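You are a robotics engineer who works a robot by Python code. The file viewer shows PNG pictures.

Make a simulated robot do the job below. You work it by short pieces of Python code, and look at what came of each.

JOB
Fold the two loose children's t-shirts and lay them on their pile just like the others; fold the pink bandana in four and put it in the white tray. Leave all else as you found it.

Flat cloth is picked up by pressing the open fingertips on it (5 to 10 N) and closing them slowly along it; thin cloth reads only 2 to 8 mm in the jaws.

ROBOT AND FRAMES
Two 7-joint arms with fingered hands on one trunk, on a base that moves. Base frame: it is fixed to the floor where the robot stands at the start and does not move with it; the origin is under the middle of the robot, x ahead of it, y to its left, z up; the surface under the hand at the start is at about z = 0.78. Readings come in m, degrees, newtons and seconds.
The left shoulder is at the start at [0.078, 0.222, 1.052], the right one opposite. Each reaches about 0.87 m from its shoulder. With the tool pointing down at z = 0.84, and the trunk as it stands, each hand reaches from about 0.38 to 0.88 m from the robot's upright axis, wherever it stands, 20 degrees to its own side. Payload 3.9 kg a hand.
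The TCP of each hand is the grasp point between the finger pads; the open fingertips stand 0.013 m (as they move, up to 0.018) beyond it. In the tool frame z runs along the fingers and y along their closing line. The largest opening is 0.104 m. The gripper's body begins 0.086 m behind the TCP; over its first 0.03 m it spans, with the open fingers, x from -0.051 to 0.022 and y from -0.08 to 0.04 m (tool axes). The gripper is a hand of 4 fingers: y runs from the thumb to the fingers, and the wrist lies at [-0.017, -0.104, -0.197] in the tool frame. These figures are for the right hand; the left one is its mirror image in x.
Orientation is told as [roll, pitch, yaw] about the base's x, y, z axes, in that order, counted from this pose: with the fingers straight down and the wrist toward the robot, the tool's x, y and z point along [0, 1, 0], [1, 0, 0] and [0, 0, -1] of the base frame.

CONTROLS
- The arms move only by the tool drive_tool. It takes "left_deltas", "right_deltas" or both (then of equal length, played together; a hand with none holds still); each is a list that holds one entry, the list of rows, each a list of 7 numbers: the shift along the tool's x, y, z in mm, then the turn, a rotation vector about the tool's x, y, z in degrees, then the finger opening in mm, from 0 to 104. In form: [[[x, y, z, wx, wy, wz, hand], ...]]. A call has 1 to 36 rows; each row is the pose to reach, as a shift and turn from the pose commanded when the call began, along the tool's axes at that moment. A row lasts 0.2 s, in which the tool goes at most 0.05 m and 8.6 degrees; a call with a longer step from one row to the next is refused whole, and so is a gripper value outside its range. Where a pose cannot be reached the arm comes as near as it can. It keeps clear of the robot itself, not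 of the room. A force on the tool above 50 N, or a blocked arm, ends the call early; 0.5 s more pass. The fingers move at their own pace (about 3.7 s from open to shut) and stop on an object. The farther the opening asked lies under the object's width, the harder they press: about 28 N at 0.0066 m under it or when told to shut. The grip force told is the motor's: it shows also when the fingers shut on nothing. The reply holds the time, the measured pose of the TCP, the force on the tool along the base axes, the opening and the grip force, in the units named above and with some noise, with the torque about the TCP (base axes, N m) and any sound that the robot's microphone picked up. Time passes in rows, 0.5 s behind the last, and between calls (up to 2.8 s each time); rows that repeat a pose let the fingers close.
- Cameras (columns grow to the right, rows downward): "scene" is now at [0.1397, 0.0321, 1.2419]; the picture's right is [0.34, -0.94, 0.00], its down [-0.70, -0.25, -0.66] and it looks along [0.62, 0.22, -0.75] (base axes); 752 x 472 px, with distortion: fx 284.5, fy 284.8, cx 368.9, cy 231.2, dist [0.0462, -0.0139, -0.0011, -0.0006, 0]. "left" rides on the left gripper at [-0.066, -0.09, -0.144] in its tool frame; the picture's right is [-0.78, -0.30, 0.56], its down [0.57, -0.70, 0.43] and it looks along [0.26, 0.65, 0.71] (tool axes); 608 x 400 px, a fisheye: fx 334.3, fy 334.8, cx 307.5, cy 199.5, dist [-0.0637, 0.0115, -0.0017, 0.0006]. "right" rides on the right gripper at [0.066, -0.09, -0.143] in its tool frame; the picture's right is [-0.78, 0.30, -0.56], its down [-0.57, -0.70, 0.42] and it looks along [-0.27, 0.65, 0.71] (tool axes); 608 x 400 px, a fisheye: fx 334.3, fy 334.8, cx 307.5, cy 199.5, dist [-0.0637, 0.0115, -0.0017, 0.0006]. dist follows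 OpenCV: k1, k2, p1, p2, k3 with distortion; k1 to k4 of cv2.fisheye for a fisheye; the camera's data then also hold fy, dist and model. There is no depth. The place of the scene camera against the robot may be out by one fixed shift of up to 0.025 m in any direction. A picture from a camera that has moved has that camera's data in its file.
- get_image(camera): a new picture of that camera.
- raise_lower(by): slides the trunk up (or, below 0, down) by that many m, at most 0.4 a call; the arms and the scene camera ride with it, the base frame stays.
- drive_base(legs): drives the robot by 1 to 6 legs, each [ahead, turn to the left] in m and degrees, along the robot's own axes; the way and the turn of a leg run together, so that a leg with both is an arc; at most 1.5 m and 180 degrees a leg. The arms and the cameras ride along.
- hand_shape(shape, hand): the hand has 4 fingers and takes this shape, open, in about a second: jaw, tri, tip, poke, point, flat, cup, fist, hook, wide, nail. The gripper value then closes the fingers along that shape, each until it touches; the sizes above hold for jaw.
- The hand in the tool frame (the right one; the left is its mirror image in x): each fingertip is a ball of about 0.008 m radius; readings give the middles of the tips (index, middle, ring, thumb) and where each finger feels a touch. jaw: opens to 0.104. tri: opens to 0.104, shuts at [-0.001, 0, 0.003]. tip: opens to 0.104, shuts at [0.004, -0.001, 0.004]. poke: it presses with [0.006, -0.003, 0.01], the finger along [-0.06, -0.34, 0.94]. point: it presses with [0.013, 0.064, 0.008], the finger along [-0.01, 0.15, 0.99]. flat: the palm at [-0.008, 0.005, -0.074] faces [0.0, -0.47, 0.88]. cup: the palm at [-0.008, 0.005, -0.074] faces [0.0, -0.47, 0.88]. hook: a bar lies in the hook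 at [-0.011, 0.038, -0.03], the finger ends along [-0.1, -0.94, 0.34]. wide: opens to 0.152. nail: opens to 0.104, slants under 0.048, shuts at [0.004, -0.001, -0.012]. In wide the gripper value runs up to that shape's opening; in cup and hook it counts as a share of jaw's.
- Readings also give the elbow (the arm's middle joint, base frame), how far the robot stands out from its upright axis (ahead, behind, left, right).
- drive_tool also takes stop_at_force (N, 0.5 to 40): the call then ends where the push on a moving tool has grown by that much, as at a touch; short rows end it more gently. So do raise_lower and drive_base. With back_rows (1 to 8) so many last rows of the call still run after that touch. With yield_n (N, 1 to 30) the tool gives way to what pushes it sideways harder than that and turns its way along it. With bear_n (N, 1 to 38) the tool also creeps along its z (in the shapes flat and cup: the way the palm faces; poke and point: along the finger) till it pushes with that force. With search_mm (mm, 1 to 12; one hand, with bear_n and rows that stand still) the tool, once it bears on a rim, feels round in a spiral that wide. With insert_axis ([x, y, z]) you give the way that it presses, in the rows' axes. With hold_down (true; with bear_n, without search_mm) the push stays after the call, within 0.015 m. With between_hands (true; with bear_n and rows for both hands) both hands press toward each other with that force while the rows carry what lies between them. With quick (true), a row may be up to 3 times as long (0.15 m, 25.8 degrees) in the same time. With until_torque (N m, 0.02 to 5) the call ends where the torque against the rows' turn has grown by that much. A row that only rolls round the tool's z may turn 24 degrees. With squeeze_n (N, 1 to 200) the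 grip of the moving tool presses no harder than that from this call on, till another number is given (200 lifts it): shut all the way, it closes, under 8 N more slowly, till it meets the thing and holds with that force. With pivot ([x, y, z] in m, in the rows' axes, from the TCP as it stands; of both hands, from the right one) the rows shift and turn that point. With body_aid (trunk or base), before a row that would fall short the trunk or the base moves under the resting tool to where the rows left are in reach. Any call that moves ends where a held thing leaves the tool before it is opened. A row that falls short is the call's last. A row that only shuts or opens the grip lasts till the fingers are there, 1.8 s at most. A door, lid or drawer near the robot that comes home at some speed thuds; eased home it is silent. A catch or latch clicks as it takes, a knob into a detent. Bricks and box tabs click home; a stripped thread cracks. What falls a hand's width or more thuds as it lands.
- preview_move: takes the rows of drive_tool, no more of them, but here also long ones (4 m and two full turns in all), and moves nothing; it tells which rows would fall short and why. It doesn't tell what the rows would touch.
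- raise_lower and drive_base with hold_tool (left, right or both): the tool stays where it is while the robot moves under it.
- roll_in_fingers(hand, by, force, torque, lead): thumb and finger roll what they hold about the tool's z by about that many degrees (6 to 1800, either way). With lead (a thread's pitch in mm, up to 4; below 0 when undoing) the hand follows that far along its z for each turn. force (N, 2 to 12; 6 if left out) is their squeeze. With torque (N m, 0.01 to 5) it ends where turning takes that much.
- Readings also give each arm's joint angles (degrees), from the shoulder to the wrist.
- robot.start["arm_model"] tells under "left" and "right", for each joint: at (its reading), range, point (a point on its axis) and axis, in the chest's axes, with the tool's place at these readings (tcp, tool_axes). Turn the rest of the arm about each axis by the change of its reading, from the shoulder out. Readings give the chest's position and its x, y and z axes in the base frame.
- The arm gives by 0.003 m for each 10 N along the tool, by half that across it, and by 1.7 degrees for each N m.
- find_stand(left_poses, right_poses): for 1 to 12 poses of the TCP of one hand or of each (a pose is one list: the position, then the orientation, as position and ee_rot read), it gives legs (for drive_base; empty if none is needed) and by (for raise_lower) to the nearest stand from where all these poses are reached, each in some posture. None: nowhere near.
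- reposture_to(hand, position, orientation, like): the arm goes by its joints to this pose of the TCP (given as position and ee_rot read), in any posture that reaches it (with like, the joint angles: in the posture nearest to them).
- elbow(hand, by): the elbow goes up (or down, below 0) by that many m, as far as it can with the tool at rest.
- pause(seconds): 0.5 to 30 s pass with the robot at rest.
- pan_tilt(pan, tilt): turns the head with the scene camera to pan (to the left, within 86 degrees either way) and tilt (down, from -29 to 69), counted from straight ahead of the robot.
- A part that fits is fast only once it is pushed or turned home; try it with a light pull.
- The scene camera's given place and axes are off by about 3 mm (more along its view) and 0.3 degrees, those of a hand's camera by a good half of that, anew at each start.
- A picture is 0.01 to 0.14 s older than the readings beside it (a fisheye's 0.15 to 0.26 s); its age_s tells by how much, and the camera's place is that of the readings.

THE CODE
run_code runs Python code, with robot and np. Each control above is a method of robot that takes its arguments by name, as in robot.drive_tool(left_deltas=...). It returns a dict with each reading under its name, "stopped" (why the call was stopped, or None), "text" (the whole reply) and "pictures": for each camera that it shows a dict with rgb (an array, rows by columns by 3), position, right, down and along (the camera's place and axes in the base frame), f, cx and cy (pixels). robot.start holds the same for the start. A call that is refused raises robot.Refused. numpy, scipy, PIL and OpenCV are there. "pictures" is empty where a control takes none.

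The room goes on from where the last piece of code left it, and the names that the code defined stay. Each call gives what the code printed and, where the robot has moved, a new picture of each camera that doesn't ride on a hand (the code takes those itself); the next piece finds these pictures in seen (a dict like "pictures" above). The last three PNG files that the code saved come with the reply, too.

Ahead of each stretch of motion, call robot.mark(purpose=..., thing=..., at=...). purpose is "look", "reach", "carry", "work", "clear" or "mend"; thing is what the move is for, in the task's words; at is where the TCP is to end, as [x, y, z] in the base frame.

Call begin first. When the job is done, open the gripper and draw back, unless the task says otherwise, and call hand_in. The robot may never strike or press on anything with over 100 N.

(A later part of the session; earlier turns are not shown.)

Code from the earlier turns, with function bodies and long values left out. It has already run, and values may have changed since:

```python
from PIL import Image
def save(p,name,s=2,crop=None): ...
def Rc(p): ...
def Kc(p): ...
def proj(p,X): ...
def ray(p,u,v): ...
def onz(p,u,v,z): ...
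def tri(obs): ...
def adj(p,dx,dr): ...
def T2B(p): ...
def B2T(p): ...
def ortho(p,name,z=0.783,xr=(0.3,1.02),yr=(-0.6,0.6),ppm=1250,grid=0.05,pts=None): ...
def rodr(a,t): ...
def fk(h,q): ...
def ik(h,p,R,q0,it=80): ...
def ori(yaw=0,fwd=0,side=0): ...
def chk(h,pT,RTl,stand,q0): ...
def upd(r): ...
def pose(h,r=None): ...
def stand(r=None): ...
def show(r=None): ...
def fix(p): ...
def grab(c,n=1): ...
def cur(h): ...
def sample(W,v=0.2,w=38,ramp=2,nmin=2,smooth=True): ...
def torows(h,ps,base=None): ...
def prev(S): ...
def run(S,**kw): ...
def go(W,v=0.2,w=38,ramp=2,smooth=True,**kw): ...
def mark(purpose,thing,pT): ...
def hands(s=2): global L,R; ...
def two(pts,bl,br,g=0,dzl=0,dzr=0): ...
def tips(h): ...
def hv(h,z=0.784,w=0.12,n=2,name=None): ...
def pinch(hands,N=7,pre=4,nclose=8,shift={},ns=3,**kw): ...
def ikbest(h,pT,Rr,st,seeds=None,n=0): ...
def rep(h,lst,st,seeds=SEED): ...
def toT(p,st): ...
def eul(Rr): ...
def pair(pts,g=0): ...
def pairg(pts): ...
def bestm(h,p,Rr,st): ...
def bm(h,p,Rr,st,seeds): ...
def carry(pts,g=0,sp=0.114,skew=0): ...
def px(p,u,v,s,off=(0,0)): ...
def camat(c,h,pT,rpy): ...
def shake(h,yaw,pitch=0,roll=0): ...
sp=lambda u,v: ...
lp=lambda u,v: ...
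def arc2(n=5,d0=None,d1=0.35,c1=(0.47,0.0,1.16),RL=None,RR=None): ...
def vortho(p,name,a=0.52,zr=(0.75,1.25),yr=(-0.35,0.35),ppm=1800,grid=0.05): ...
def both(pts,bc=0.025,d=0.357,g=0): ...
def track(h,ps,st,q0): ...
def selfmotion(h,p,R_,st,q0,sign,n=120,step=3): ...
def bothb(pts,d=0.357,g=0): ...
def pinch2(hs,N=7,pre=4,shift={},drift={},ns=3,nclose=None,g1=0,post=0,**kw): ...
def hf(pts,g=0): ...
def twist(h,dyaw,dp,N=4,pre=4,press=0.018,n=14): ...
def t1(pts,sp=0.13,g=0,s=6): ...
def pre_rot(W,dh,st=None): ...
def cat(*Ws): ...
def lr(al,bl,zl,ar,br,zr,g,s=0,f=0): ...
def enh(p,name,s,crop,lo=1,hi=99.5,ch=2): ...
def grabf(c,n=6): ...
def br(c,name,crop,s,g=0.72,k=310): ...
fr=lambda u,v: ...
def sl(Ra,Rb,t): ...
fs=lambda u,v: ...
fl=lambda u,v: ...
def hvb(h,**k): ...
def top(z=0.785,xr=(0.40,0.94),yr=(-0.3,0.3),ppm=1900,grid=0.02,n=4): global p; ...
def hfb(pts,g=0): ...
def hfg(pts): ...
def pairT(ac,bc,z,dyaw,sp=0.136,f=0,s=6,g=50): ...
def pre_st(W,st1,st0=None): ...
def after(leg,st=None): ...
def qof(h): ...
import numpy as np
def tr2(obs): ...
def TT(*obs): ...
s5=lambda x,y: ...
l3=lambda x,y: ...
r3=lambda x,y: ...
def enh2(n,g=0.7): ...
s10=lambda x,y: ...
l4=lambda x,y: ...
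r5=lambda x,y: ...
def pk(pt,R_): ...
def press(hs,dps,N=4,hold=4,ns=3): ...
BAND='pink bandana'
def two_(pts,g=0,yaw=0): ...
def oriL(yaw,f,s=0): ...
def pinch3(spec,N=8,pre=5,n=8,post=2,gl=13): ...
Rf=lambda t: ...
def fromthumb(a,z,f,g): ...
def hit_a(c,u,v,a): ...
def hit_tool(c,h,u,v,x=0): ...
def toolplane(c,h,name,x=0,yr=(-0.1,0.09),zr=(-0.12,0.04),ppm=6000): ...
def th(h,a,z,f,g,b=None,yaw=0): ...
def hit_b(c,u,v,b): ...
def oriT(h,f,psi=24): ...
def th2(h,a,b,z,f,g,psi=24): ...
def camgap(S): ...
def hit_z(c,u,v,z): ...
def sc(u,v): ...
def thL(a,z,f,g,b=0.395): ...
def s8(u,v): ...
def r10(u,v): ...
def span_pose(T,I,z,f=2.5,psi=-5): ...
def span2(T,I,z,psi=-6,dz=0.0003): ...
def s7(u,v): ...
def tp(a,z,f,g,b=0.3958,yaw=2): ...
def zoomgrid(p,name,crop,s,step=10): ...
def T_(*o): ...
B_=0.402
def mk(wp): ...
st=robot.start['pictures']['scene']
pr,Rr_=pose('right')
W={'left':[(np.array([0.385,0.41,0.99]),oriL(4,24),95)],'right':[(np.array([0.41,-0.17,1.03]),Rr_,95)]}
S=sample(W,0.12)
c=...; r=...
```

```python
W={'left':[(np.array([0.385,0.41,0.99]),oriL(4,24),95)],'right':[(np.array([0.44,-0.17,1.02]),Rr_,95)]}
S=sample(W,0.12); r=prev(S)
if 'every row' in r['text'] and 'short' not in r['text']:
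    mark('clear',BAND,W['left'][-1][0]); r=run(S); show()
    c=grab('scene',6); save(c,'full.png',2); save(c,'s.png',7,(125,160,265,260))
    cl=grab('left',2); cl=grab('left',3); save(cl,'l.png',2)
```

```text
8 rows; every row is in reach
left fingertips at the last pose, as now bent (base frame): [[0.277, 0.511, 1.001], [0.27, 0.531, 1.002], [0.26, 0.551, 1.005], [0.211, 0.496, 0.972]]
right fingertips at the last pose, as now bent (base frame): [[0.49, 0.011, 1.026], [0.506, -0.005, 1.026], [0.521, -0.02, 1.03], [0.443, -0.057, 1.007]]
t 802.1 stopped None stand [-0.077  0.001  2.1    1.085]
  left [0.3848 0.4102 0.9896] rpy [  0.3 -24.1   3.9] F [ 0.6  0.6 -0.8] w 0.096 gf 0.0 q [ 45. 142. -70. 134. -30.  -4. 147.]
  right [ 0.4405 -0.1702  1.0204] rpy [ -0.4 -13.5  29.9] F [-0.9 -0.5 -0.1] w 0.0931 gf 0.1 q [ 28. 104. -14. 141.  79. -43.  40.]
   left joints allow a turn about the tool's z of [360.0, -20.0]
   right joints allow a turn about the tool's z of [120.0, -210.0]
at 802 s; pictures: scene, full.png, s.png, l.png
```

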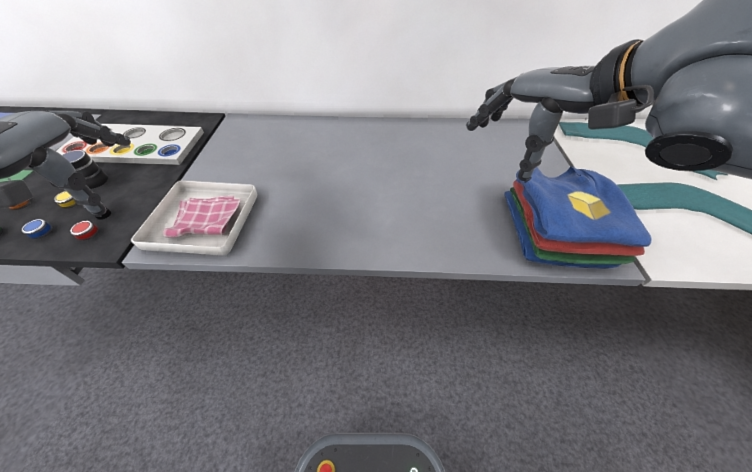

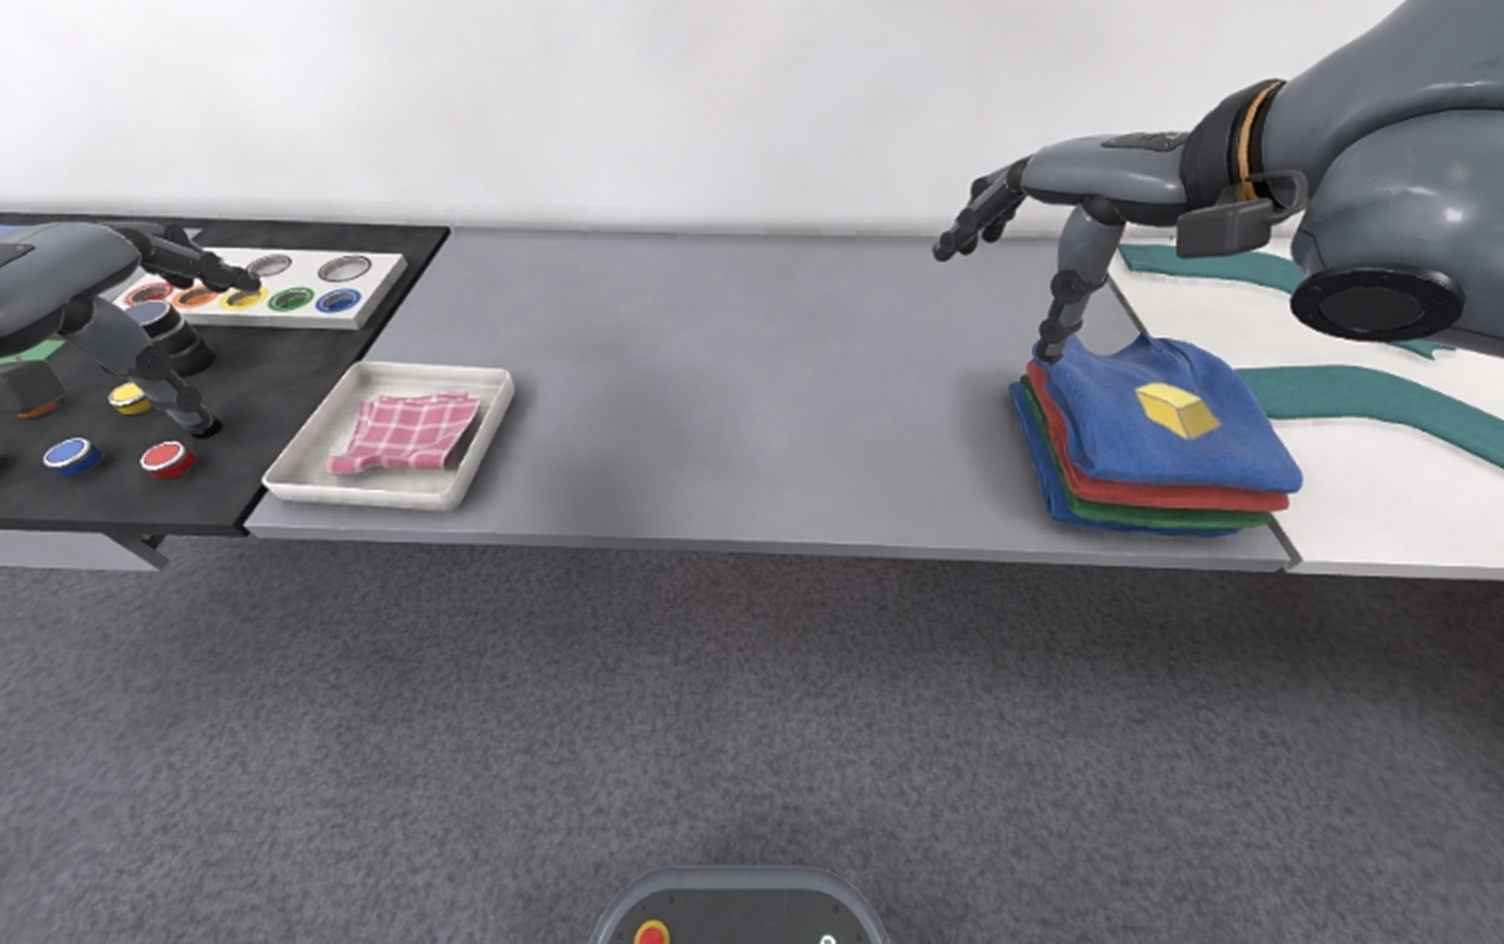

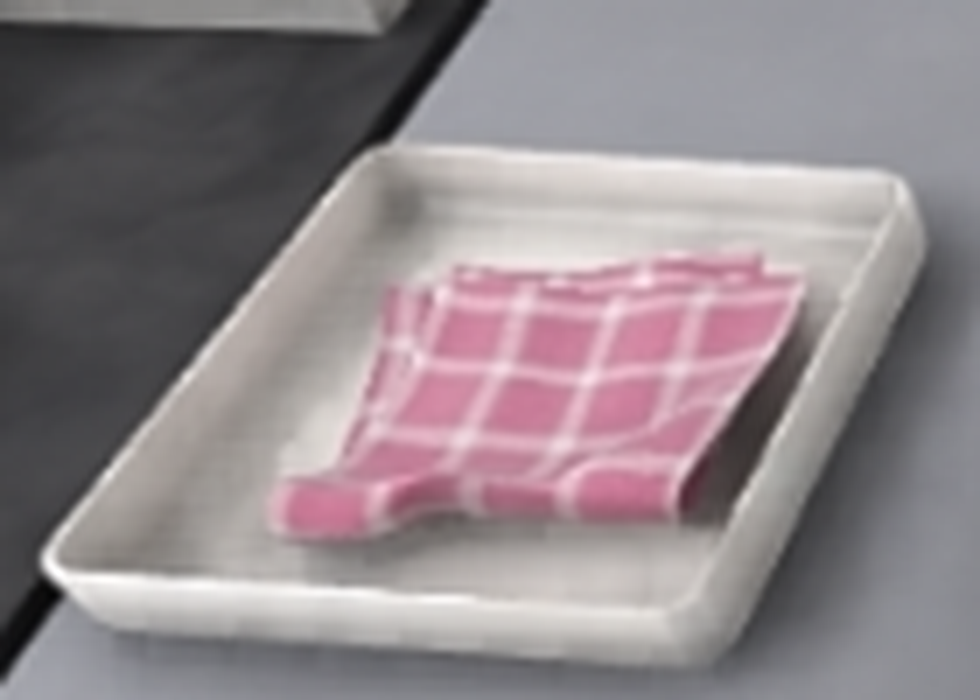

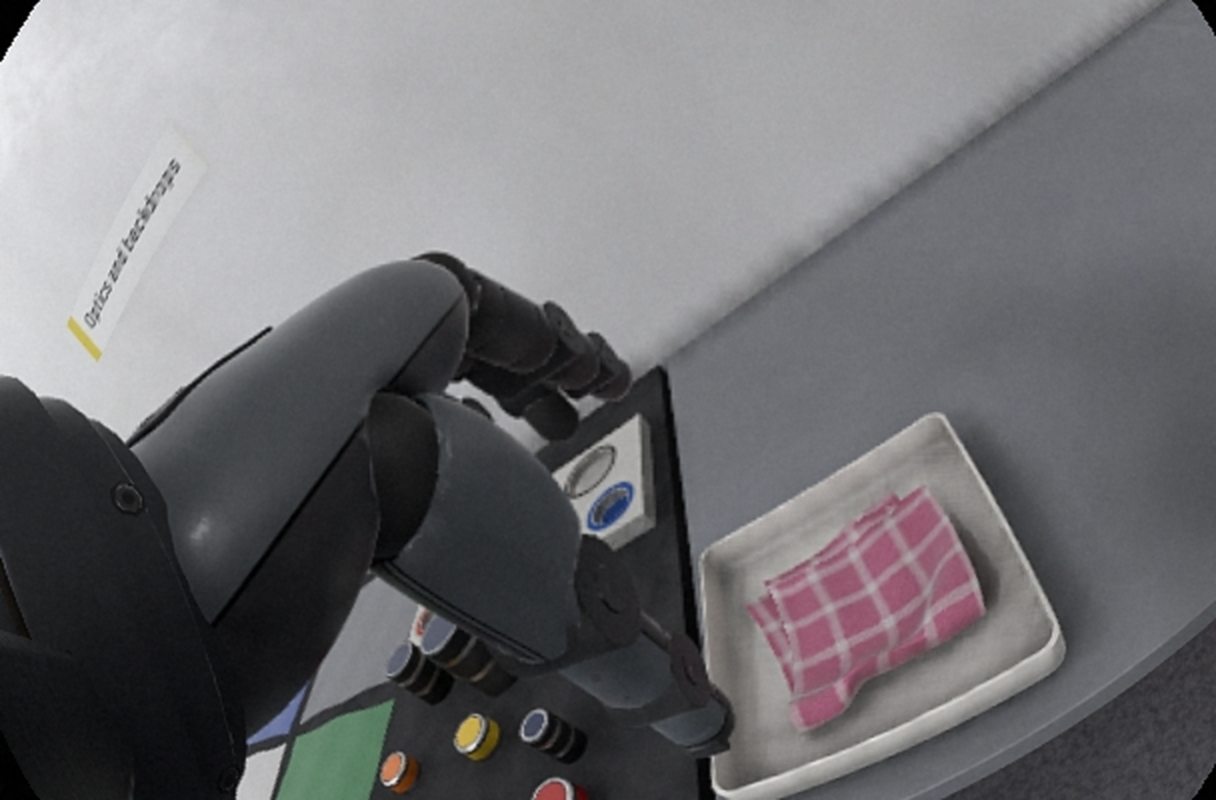

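Request:
hand_in()

```text
Handed in.
```

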